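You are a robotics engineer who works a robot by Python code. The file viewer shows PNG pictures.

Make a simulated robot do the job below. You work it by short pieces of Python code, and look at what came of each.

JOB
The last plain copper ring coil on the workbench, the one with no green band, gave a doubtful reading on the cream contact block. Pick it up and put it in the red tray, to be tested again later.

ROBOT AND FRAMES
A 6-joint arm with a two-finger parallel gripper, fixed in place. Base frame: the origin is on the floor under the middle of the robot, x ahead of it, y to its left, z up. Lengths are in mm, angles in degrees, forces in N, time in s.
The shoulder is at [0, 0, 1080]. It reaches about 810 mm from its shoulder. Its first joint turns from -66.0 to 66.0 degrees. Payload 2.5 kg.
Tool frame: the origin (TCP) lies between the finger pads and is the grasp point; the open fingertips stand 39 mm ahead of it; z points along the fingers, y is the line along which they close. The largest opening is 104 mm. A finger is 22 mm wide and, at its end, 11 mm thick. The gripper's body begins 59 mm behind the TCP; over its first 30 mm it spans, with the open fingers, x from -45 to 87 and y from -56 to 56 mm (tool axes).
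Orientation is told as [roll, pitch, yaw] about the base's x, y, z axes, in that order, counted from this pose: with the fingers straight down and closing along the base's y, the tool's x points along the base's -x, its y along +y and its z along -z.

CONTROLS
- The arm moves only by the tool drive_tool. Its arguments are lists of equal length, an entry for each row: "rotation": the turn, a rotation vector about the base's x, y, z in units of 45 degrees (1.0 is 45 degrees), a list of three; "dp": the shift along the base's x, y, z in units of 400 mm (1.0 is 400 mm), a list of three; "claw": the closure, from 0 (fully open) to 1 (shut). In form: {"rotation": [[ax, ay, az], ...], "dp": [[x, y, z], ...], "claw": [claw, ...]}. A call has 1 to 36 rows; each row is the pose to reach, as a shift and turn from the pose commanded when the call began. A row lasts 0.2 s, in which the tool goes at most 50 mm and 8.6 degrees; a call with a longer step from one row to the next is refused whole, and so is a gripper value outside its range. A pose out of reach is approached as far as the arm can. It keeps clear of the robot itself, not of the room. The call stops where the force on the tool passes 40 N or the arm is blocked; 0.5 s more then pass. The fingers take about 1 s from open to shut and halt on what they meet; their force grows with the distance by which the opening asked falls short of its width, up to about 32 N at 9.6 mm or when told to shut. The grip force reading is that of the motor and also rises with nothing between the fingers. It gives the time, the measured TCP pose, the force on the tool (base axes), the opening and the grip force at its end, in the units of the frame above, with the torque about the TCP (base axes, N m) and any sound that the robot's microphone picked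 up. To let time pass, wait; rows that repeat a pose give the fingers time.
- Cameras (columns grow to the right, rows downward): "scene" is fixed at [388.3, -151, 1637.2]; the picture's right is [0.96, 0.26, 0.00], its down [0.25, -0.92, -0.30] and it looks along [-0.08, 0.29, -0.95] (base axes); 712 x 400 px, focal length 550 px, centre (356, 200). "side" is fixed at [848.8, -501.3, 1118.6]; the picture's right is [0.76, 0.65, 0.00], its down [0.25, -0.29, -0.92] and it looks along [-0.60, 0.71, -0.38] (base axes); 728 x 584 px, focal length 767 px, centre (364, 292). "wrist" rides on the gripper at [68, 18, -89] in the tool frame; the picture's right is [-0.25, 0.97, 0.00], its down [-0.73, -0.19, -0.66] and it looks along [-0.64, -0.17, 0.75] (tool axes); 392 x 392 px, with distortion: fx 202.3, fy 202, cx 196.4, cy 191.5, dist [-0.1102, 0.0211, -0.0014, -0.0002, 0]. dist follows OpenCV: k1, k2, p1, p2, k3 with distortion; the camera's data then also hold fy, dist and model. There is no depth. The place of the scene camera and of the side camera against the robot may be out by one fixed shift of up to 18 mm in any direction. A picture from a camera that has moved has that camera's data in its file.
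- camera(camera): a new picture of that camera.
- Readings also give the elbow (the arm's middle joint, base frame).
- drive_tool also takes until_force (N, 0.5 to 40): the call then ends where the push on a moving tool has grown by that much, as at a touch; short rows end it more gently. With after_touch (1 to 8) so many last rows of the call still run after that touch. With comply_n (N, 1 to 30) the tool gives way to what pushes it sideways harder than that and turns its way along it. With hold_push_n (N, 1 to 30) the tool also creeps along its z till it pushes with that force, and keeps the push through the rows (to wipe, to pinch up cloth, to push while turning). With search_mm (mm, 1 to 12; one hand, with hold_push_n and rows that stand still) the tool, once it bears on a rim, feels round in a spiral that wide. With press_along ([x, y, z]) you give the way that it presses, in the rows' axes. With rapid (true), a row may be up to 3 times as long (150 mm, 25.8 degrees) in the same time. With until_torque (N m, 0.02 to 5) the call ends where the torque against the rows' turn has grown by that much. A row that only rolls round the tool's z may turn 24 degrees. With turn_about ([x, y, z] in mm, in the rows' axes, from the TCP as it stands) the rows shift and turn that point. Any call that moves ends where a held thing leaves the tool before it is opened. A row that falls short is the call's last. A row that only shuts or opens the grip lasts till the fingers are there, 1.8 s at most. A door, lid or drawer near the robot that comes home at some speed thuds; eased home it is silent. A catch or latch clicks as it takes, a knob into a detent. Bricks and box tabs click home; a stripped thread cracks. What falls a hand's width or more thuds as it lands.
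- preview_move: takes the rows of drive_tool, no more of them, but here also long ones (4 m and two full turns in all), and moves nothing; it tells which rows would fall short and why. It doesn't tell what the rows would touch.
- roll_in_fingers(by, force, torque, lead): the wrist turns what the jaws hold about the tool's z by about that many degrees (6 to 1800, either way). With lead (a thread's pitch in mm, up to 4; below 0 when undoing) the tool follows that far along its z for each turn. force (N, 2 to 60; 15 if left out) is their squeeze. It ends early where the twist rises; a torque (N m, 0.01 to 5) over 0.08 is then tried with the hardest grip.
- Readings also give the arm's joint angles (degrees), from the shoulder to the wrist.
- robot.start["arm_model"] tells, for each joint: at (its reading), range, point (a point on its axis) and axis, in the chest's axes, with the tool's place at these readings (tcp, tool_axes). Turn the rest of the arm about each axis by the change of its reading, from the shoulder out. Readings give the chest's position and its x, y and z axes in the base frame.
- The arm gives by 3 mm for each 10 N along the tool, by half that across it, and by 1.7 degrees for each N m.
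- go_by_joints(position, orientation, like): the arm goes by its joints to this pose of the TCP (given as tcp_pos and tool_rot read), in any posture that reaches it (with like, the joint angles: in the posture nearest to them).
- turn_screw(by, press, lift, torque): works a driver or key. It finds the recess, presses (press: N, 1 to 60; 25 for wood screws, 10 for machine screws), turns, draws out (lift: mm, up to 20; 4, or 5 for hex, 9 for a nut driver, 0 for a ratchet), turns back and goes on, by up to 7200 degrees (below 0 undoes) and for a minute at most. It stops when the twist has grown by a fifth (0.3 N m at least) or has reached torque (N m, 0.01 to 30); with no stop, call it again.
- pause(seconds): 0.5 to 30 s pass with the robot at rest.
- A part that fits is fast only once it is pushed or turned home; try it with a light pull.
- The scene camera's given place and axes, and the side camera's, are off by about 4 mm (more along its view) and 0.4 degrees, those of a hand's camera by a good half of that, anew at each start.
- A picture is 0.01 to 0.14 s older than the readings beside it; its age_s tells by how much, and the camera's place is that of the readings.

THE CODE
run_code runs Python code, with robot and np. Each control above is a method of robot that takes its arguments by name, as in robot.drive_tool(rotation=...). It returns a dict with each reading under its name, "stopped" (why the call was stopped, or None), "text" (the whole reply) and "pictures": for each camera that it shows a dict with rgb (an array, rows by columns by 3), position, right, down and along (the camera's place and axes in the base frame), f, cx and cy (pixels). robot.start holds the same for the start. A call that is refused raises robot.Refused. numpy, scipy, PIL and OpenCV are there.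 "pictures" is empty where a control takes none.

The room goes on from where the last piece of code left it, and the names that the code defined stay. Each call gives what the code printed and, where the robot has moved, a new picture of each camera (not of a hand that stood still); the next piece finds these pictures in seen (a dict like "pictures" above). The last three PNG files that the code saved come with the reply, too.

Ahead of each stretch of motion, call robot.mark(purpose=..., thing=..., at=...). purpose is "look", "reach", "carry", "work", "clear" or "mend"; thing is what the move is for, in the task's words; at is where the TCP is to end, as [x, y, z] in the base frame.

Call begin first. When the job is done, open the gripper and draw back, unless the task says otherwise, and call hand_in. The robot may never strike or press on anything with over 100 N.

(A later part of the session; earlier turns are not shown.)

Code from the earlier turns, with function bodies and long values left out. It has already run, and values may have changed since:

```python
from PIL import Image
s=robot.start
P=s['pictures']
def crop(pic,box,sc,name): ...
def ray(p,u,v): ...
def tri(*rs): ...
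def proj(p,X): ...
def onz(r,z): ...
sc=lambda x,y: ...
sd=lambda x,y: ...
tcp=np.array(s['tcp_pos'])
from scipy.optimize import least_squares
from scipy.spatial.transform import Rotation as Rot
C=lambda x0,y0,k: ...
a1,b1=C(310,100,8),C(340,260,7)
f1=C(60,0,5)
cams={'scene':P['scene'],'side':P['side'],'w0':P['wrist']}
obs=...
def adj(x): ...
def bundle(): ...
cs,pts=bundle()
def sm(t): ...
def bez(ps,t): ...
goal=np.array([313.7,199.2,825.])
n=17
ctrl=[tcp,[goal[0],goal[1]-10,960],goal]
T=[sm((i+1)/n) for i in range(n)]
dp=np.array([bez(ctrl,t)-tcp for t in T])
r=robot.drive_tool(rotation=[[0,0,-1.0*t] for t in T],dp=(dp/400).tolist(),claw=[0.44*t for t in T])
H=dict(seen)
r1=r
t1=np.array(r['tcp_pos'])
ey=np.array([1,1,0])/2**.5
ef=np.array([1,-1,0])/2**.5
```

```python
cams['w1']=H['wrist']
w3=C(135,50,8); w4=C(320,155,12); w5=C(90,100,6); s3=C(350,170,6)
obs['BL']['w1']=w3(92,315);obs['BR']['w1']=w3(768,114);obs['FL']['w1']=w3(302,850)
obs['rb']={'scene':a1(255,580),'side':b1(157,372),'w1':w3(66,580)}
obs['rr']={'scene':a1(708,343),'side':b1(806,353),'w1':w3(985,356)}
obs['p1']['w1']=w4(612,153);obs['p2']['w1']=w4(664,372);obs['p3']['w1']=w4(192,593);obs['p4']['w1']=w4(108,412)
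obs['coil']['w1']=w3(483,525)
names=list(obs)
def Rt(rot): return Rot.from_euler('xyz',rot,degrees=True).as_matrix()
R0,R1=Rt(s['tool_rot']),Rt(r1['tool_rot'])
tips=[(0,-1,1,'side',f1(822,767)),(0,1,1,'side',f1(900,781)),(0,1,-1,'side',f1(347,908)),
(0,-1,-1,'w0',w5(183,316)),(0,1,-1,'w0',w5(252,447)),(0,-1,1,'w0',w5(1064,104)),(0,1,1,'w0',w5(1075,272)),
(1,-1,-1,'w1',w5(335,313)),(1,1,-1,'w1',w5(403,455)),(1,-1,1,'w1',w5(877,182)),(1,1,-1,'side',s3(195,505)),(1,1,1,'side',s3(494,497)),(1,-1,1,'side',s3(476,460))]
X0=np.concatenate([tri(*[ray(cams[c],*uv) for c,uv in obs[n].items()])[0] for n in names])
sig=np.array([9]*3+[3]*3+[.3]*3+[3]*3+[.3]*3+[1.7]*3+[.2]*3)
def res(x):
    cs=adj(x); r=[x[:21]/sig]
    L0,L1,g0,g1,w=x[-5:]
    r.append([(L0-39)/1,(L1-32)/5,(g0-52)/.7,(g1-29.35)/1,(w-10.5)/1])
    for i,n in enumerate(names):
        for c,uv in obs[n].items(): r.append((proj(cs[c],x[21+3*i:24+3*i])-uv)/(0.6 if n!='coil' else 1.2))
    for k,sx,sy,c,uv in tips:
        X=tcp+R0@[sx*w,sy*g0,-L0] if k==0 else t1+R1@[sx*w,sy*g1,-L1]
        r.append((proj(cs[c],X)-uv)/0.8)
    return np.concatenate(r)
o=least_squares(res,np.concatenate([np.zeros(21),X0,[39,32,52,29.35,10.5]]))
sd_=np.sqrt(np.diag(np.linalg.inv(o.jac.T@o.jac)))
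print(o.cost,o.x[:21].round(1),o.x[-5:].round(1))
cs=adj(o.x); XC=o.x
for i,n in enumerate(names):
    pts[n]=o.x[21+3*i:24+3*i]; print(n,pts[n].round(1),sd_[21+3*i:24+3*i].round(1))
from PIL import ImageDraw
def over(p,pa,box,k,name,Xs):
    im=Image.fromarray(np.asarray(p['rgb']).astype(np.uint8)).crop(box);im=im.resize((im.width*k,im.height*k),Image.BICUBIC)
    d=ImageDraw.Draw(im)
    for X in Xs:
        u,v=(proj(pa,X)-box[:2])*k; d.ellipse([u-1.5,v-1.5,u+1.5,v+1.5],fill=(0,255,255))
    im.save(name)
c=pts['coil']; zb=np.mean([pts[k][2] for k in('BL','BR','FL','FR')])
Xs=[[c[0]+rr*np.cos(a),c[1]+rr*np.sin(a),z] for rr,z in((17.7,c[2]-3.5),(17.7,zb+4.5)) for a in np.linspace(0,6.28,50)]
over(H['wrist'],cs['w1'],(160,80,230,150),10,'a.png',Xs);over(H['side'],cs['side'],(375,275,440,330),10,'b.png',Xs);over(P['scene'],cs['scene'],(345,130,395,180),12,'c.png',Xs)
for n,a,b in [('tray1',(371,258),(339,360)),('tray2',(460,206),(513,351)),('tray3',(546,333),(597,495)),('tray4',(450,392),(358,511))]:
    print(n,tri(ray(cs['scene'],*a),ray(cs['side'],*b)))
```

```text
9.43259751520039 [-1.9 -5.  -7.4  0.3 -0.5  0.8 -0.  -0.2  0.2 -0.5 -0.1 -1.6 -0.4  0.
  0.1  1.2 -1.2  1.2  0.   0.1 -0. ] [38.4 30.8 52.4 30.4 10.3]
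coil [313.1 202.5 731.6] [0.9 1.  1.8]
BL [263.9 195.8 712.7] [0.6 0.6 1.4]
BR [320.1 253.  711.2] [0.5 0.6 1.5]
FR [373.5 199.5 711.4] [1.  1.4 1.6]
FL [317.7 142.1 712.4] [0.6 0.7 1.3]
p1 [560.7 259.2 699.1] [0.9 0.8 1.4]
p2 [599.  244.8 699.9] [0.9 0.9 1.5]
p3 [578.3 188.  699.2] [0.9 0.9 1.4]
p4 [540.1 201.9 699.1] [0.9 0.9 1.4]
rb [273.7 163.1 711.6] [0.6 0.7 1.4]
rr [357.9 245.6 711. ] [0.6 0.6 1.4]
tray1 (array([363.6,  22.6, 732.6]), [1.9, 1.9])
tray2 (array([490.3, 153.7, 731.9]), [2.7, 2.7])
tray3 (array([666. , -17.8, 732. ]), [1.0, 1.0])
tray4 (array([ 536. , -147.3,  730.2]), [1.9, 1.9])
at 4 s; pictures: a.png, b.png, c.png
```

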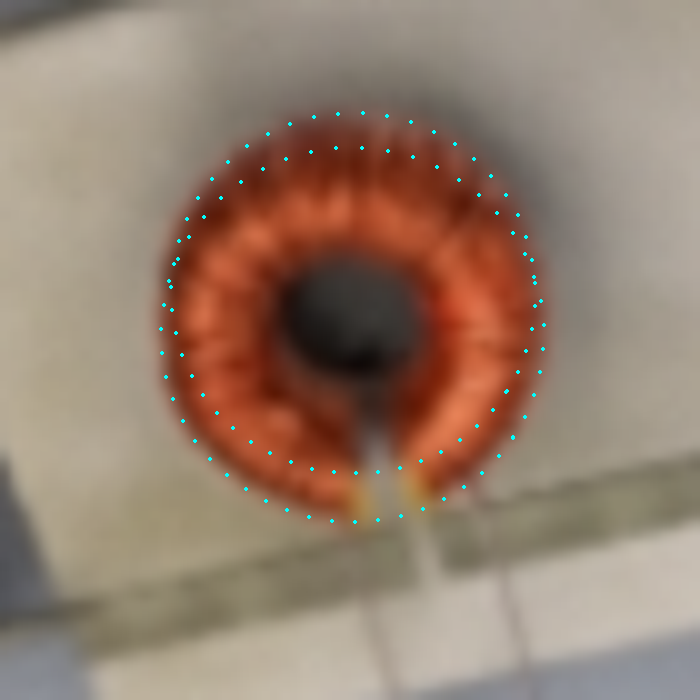

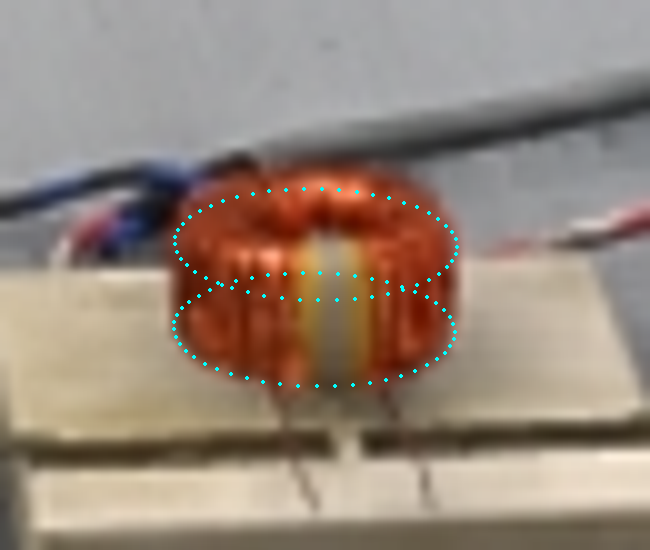

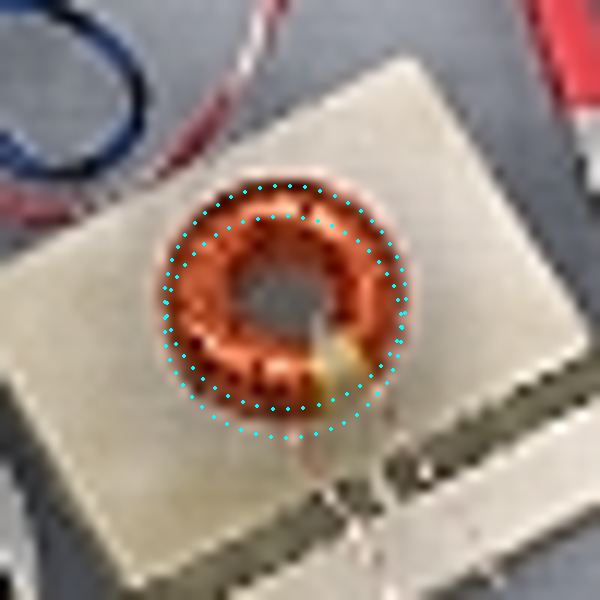

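```python
g=np.array([313.0,202.8,744.7])
robot.mark(purpose="reach",thing="plain copper ring coil",at=g.tolist())
n=8;T=[sm((i+1)/n) for i in range(n)]
D=g-t1
dp=[[D[0]*min(1,t*1.8),D[1]*min(1,t*1.8),D[2]*t] for t in T]
r=robot.drive_tool(rotation=[[0,0,0]]*n,dp=(np.array(dp)/400).tolist(),claw=[0.44+0.06*min(1,2*t) for t in T])
print(r['text'])
if r['stopped'] is None and np.linalg.norm(r['contact_force'])<3:
    r=robot.drive_tool(rotation=[[0,0,0]]*2,dp=[[0,0,0]]*2,claw=[0.62,0.72])
    print(r['text'])
```

```text
time_s: 5.7
tcp_pos: [312.7, 204.2, 745.8]
tool_rot: [-0.3, 0.1, -45.0]
contact_force: [-0.7, -1.1, 0.8]
torque: [0.01, -0.03, -0.02]
finger_gap: 51.9
finger_force: 0.0
joint angles: [-33.0, 61.3, 0.0, 109.2, -3.1, 11.2, 75.6]
elbow: [254.2, 165.7, 1215.6]
joints allow a turn about the tool's z of: [100.0, -250.0]
chest position: [0.0, -0.1, 1078.9]
chest axes: [[1.0, 0.0, 0.0], [0.0, 1.0, 0.0], [0.0, 0.0, 1.0]]
time_s: 7.5
tcp_pos: [312.8, 204.3, 745.6]
tool_rot: [-0.1, -0.1, -45.1]
contact_force: [-0.5, 0.0, 0.5]
mean force: [-0.12, 0.12, 0.25]
torque: [-0.02, -0.01, 0.0]
finger_gap: 36.7
finger_force: 19.3
joint angles: [-33.1, 61.3, 0.0, 109.4, -3.4, 10.7, 76.2]
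elbow: [254.2, 165.7, 1215.6]
joints allow a turn about the tool's z of: [100.0, -250.0]
chest position: [0.0, -0.1, 1078.9]
chest axes: [[1.0, 0.0, 0.0], [0.0, 1.0, 0.0], [0.0, 0.0, 1.0]]
at 8 s; pictures: scene, wrist, side
```

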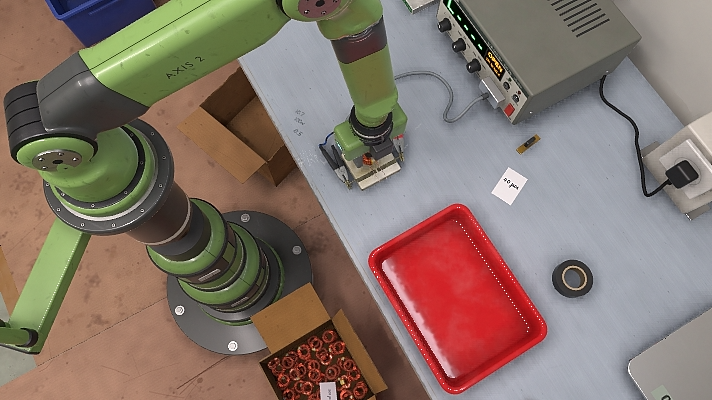

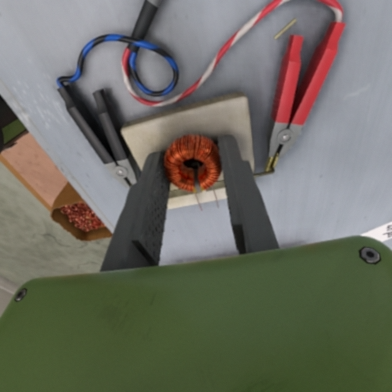

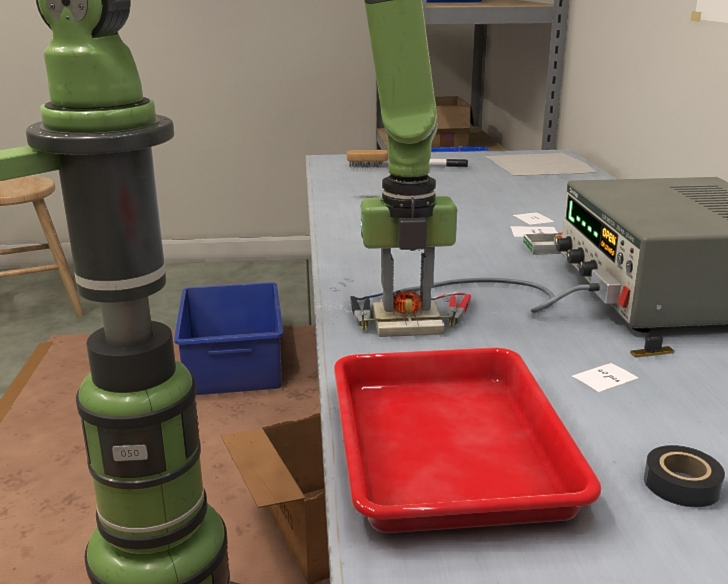

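```python
G=dict(seen); t2=np.array(r['tcp_pos'])
crop(G['side'],(350,250,470,345),8,'a.png'); crop(G['wrist'],(110,80,290,240),5,'b.png')
pl=np.array([505,12,744.])
ctrl=[t2,t2+[0,0,70],t2+[0,0,100],[pl[0],pl[1],835],[pl[0],pl[1],800],pl]
n=18;T=[sm((i+1)/n) for i in range(n)]
dpc=np.array([bez(ctrl,t)-t2 for t in T])
print((dpc+t2).round(), np.linalg.norm(np.diff(np.vstack([[0,0,0],dpc]),axis=0),axis=1).round())
print(robot.preview_move(rotation=[[0,0,0]]*(n+1),dp=(np.vstack([dpc,dpc[-1]-[0,0,14]])/400).tolist(),claw=[.72]*(n+1))['text'])
```

```text
[[313. 204. 749.]
 [313. 204. 757.]
 [313. 204. 769.]
 [316. 201. 783.]
 [322. 195. 797.]
 [335. 182. 810.]
 [354. 163. 819.]
 [380. 138. 824.]
 [409. 108. 824.]
 [438.  79. 820.]
 [464.  53. 812.]
 [483.  34. 802.]
 [495.  22. 789.]
 [502.  15. 776.]
 [504.  13. 764.]
 [505.  12. 753.]
 [505.  12. 746.]
 [505.  12. 744.]] [ 3.  8. 12. 15. 17. 21. 29. 37. 42. 42. 37. 29. 21. 16. 13. 10.  7.  2.]
every row is in reach
at 8 s; pictures: scene, wrist, side, a.png, b.png
```

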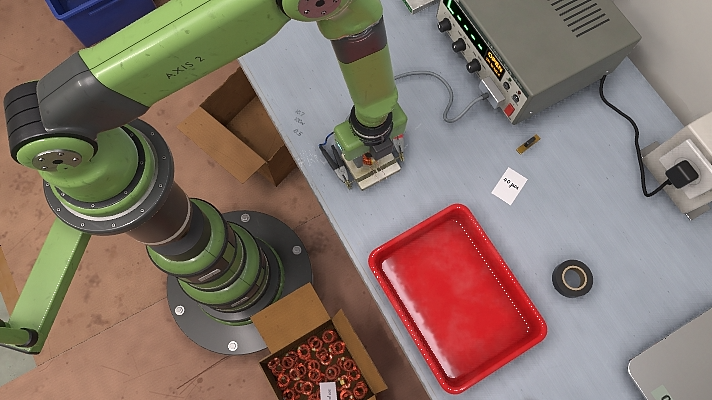

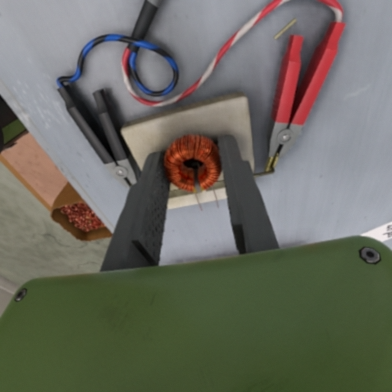

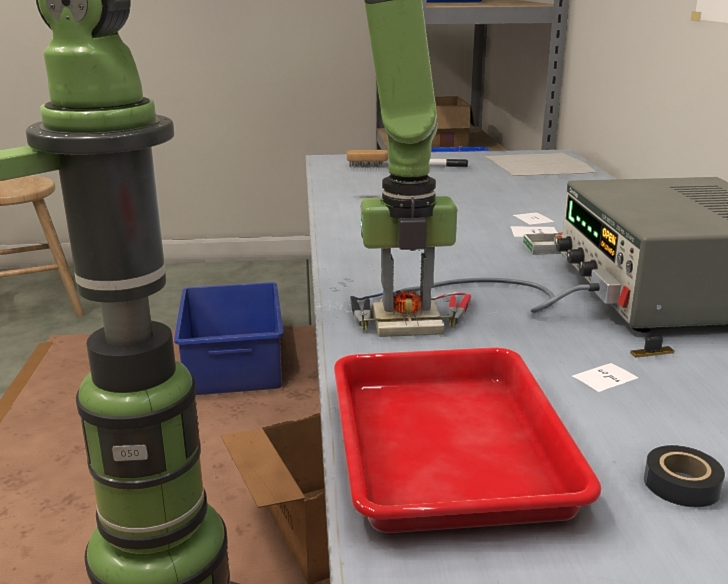

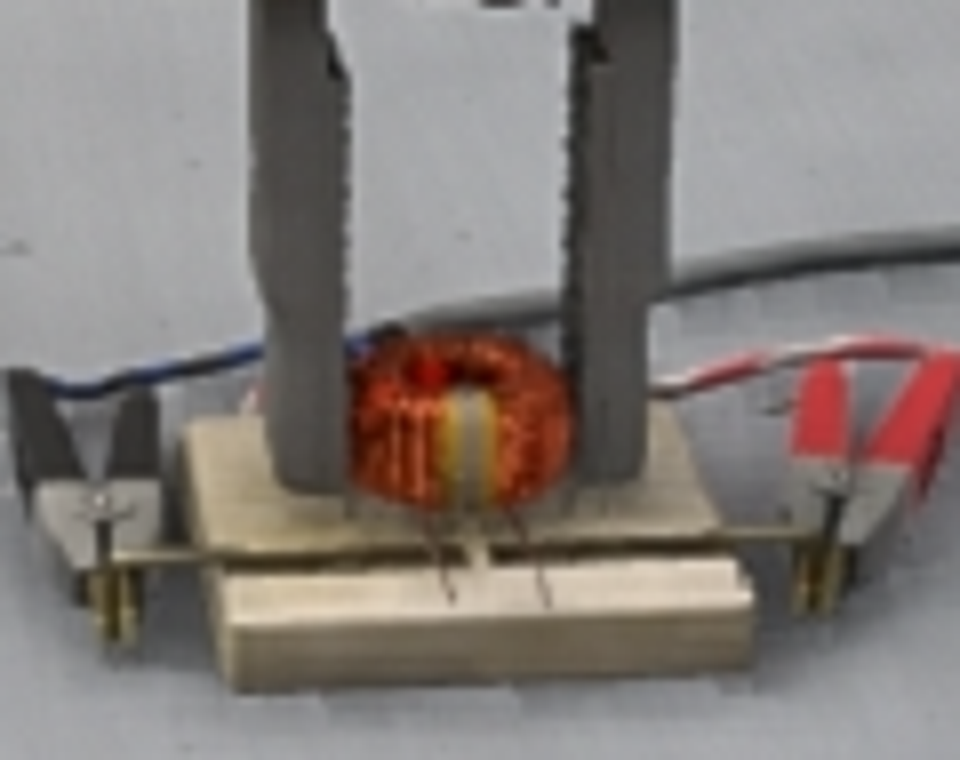

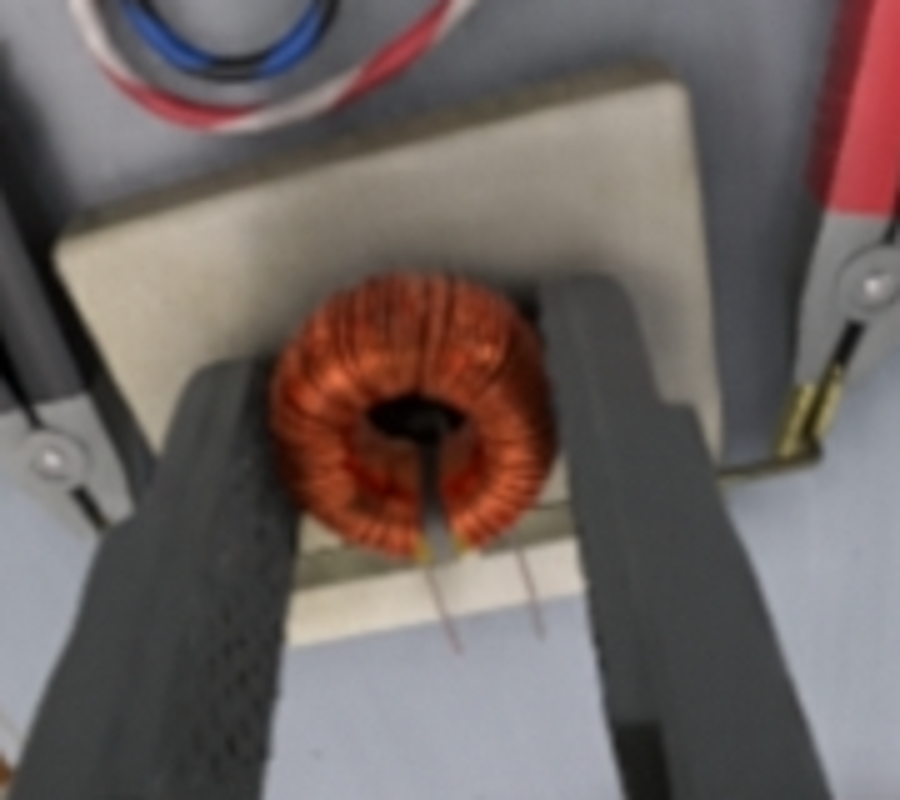

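```python
robot.mark(purpose="carry",thing="plain copper ring coil to the red tray",at=[505,12,735])
r=robot.drive_tool(rotation=[[0,0,0]]*n,dp=(dpc/400).tolist(),claw=[.72]*n)
print(r['text'])
if r['stopped'] is None and r['finger_gap']>33:
    zs=[-3,-6,-8,-10,-12,-14,-16]
    r=robot.drive_tool(rotation=[[0,0,0]]*len(zs),dp=[[0,0,z/400] for z in zs],claw=[.72]*len(zs),until_force=2.0)
    print(r['text'])
```

```text
time_s: 11.4
tcp_pos: [504.6, 9.9, 743.2]
tool_rot: [-0.1, -0.1, -45.1]
contact_force: [0.1, 0.2, -0.7]
torque: [-0.01, -0.02, 0.01]
finger_gap: 36.7
finger_force: 18.7
joint angles: [-1.1, 72.6, 0.0, 71.1, -11.1, 42.1, 35.4]
elbow: [321.3, 8.1, 1151.8]
joints allow a turn about the tool's z of: [130.0, -200.0]
chest position: [0.0, -0.1, 1078.9]
chest axes: [[1.0, 0.0, 0.0], [0.0, 1.0, 0.0], [0.0, 0.0, 1.0]]
time_s: 13.1
tcp_pos: [505.0, 10.6, 731.1]
tool_rot: [-0.1, -0.1, -45.1]
contact_force: [-0.5, -0.6, 1.0]
torque: [0.02, 0.03, -0.02]
finger_gap: 36.7
finger_force: 19.3
joint angles: [-1.2, 74.1, 0.0, 70.1, -10.9, 41.4, 35.7]
elbow: [325.2, 7.3, 1143.3]
joints allow a turn about the tool's z of: [130.0, -200.0]
chest position: [0.0, -0.1, 1078.9]
chest axes: [[1.0, 0.0, 0.0], [0.0, 1.0, 0.0], [0.0, 0.0, 1.0]]
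stopped in row 6: the force on the tool changed by as much as was asked; the commanded pose now lies on the row's line, as far along as the tool got
at 13 s; pictures: scene, wrist, side
```

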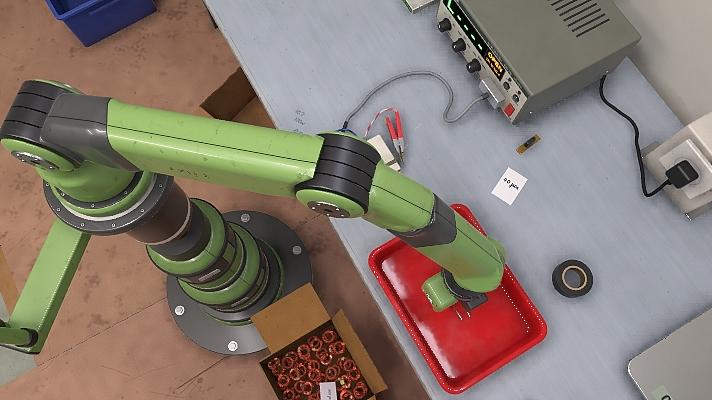

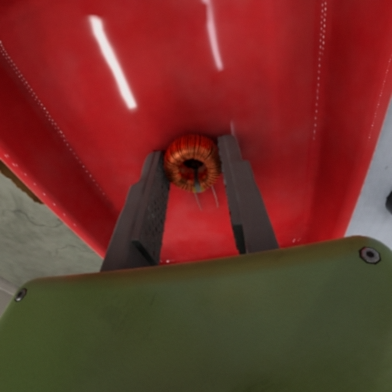

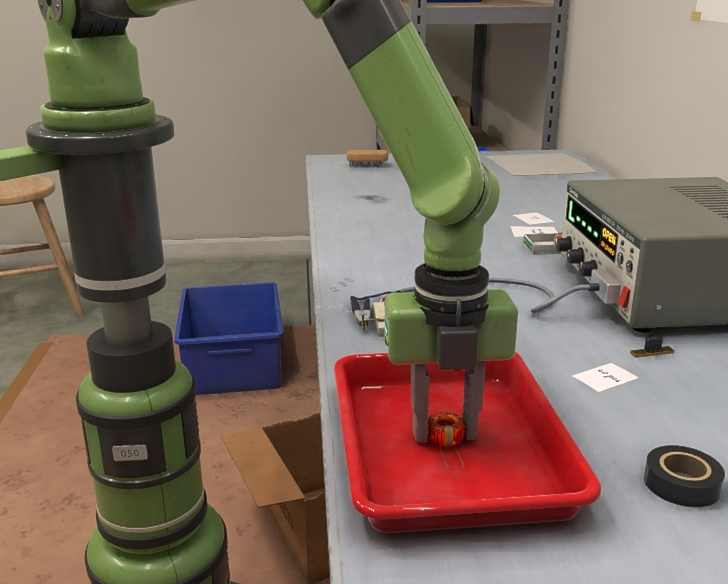

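```python
K=dict(seen)
crop(K['side'],(390,385,510,480),8,'a.png'); crop(K['wrist'],(110,80,290,240),5,'b.png')
```

```text
at 13 s; pictures: a.png, b.png
```

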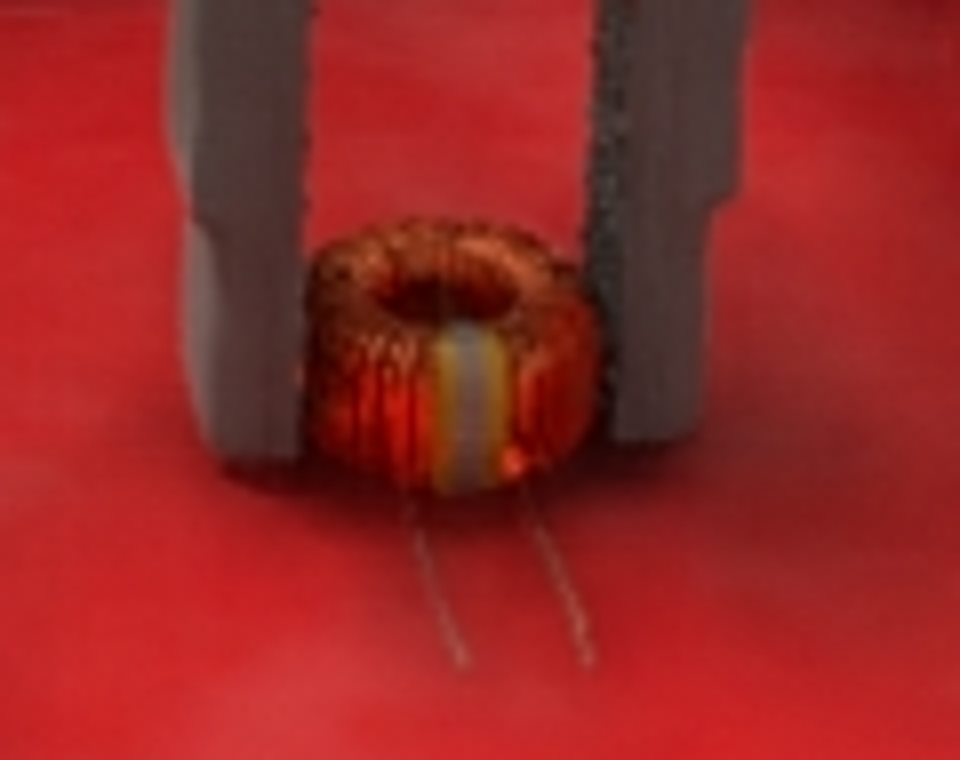

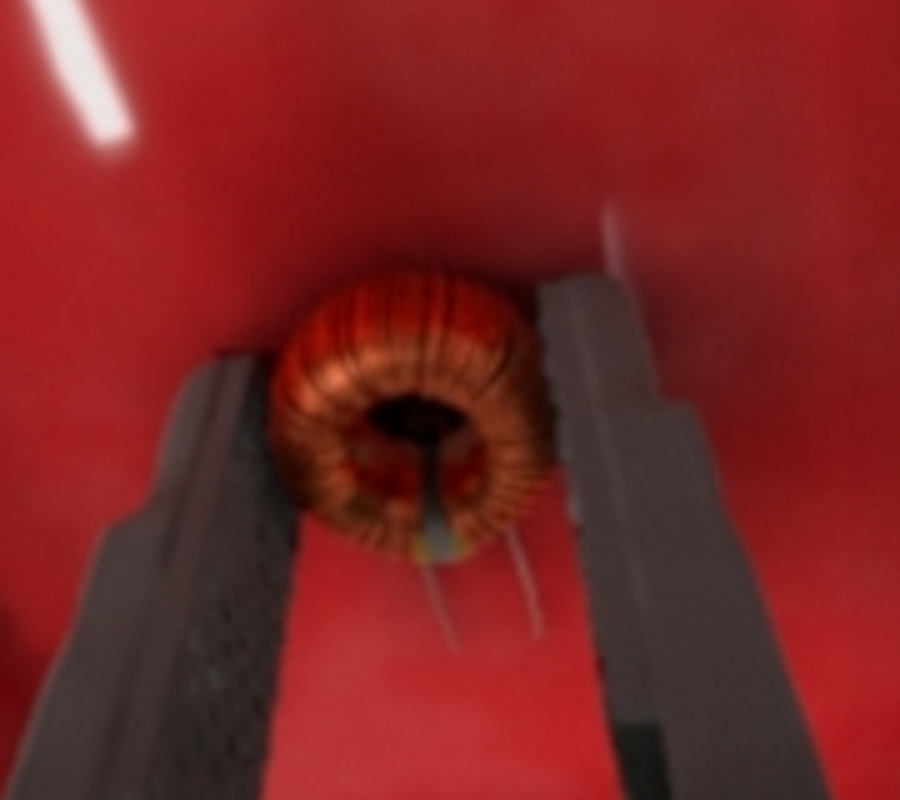

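```python
t3=np.array(r['tcp_pos']); up=np.array([465,10,910.])
robot.mark(purpose="clear",thing="plain copper ring coil",at=up.tolist())
n=10;T=[sm((i+1)/n) for i in range(n)]
dp=[[0,0,0]]+[((bez([t3,t3+[0,0,110],up],t)-t3)/400).tolist() for t in T]
cl=[0.55]+[0.55*(1-sm(min(1,max(0,(t-.1)/.8)))) for t in T]
r=robot.drive_tool(rotation=[[0,0,0]]*(n+1),dp=dp,claw=cl)
print(r['text'])
```

```text
time_s: 15.9
tcp_pos: [465.9, 10.5, 910.9]
tool_rot: [0.2, -0.4, -45.0]
contact_force: [1.1, 0.3, 0.5]
torque: [-0.01, 0.03, -0.03]
finger_gap: 104.0
finger_force: 0.1
joint angles: [-1.4, 45.4, 0.0, 89.7, -13.9, 51.8, 32.9]
elbow: [253.5, 6.4, 1291.3]
joints allow a turn about the tool's z of: [140.0, -200.0]
chest position: [0.0, -0.1, 1078.9]
chest axes: [[1.0, 0.0, 0.0], [0.0, 1.0, 0.0], [0.0, 0.0, 1.0]]
at 16 s; pictures: scene, wrist, side
```

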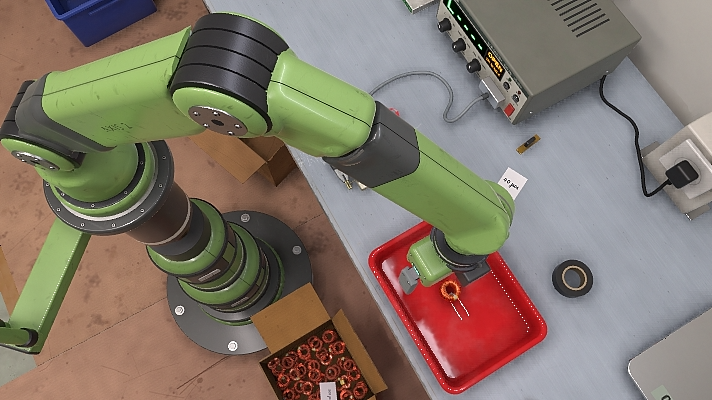

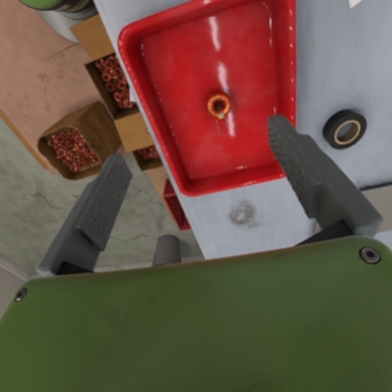

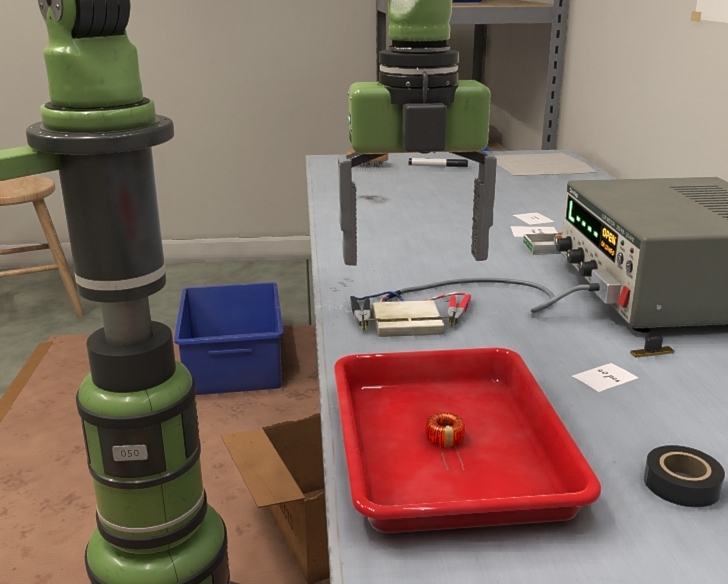

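Request:
hand_in()

```text
Handed in.
```

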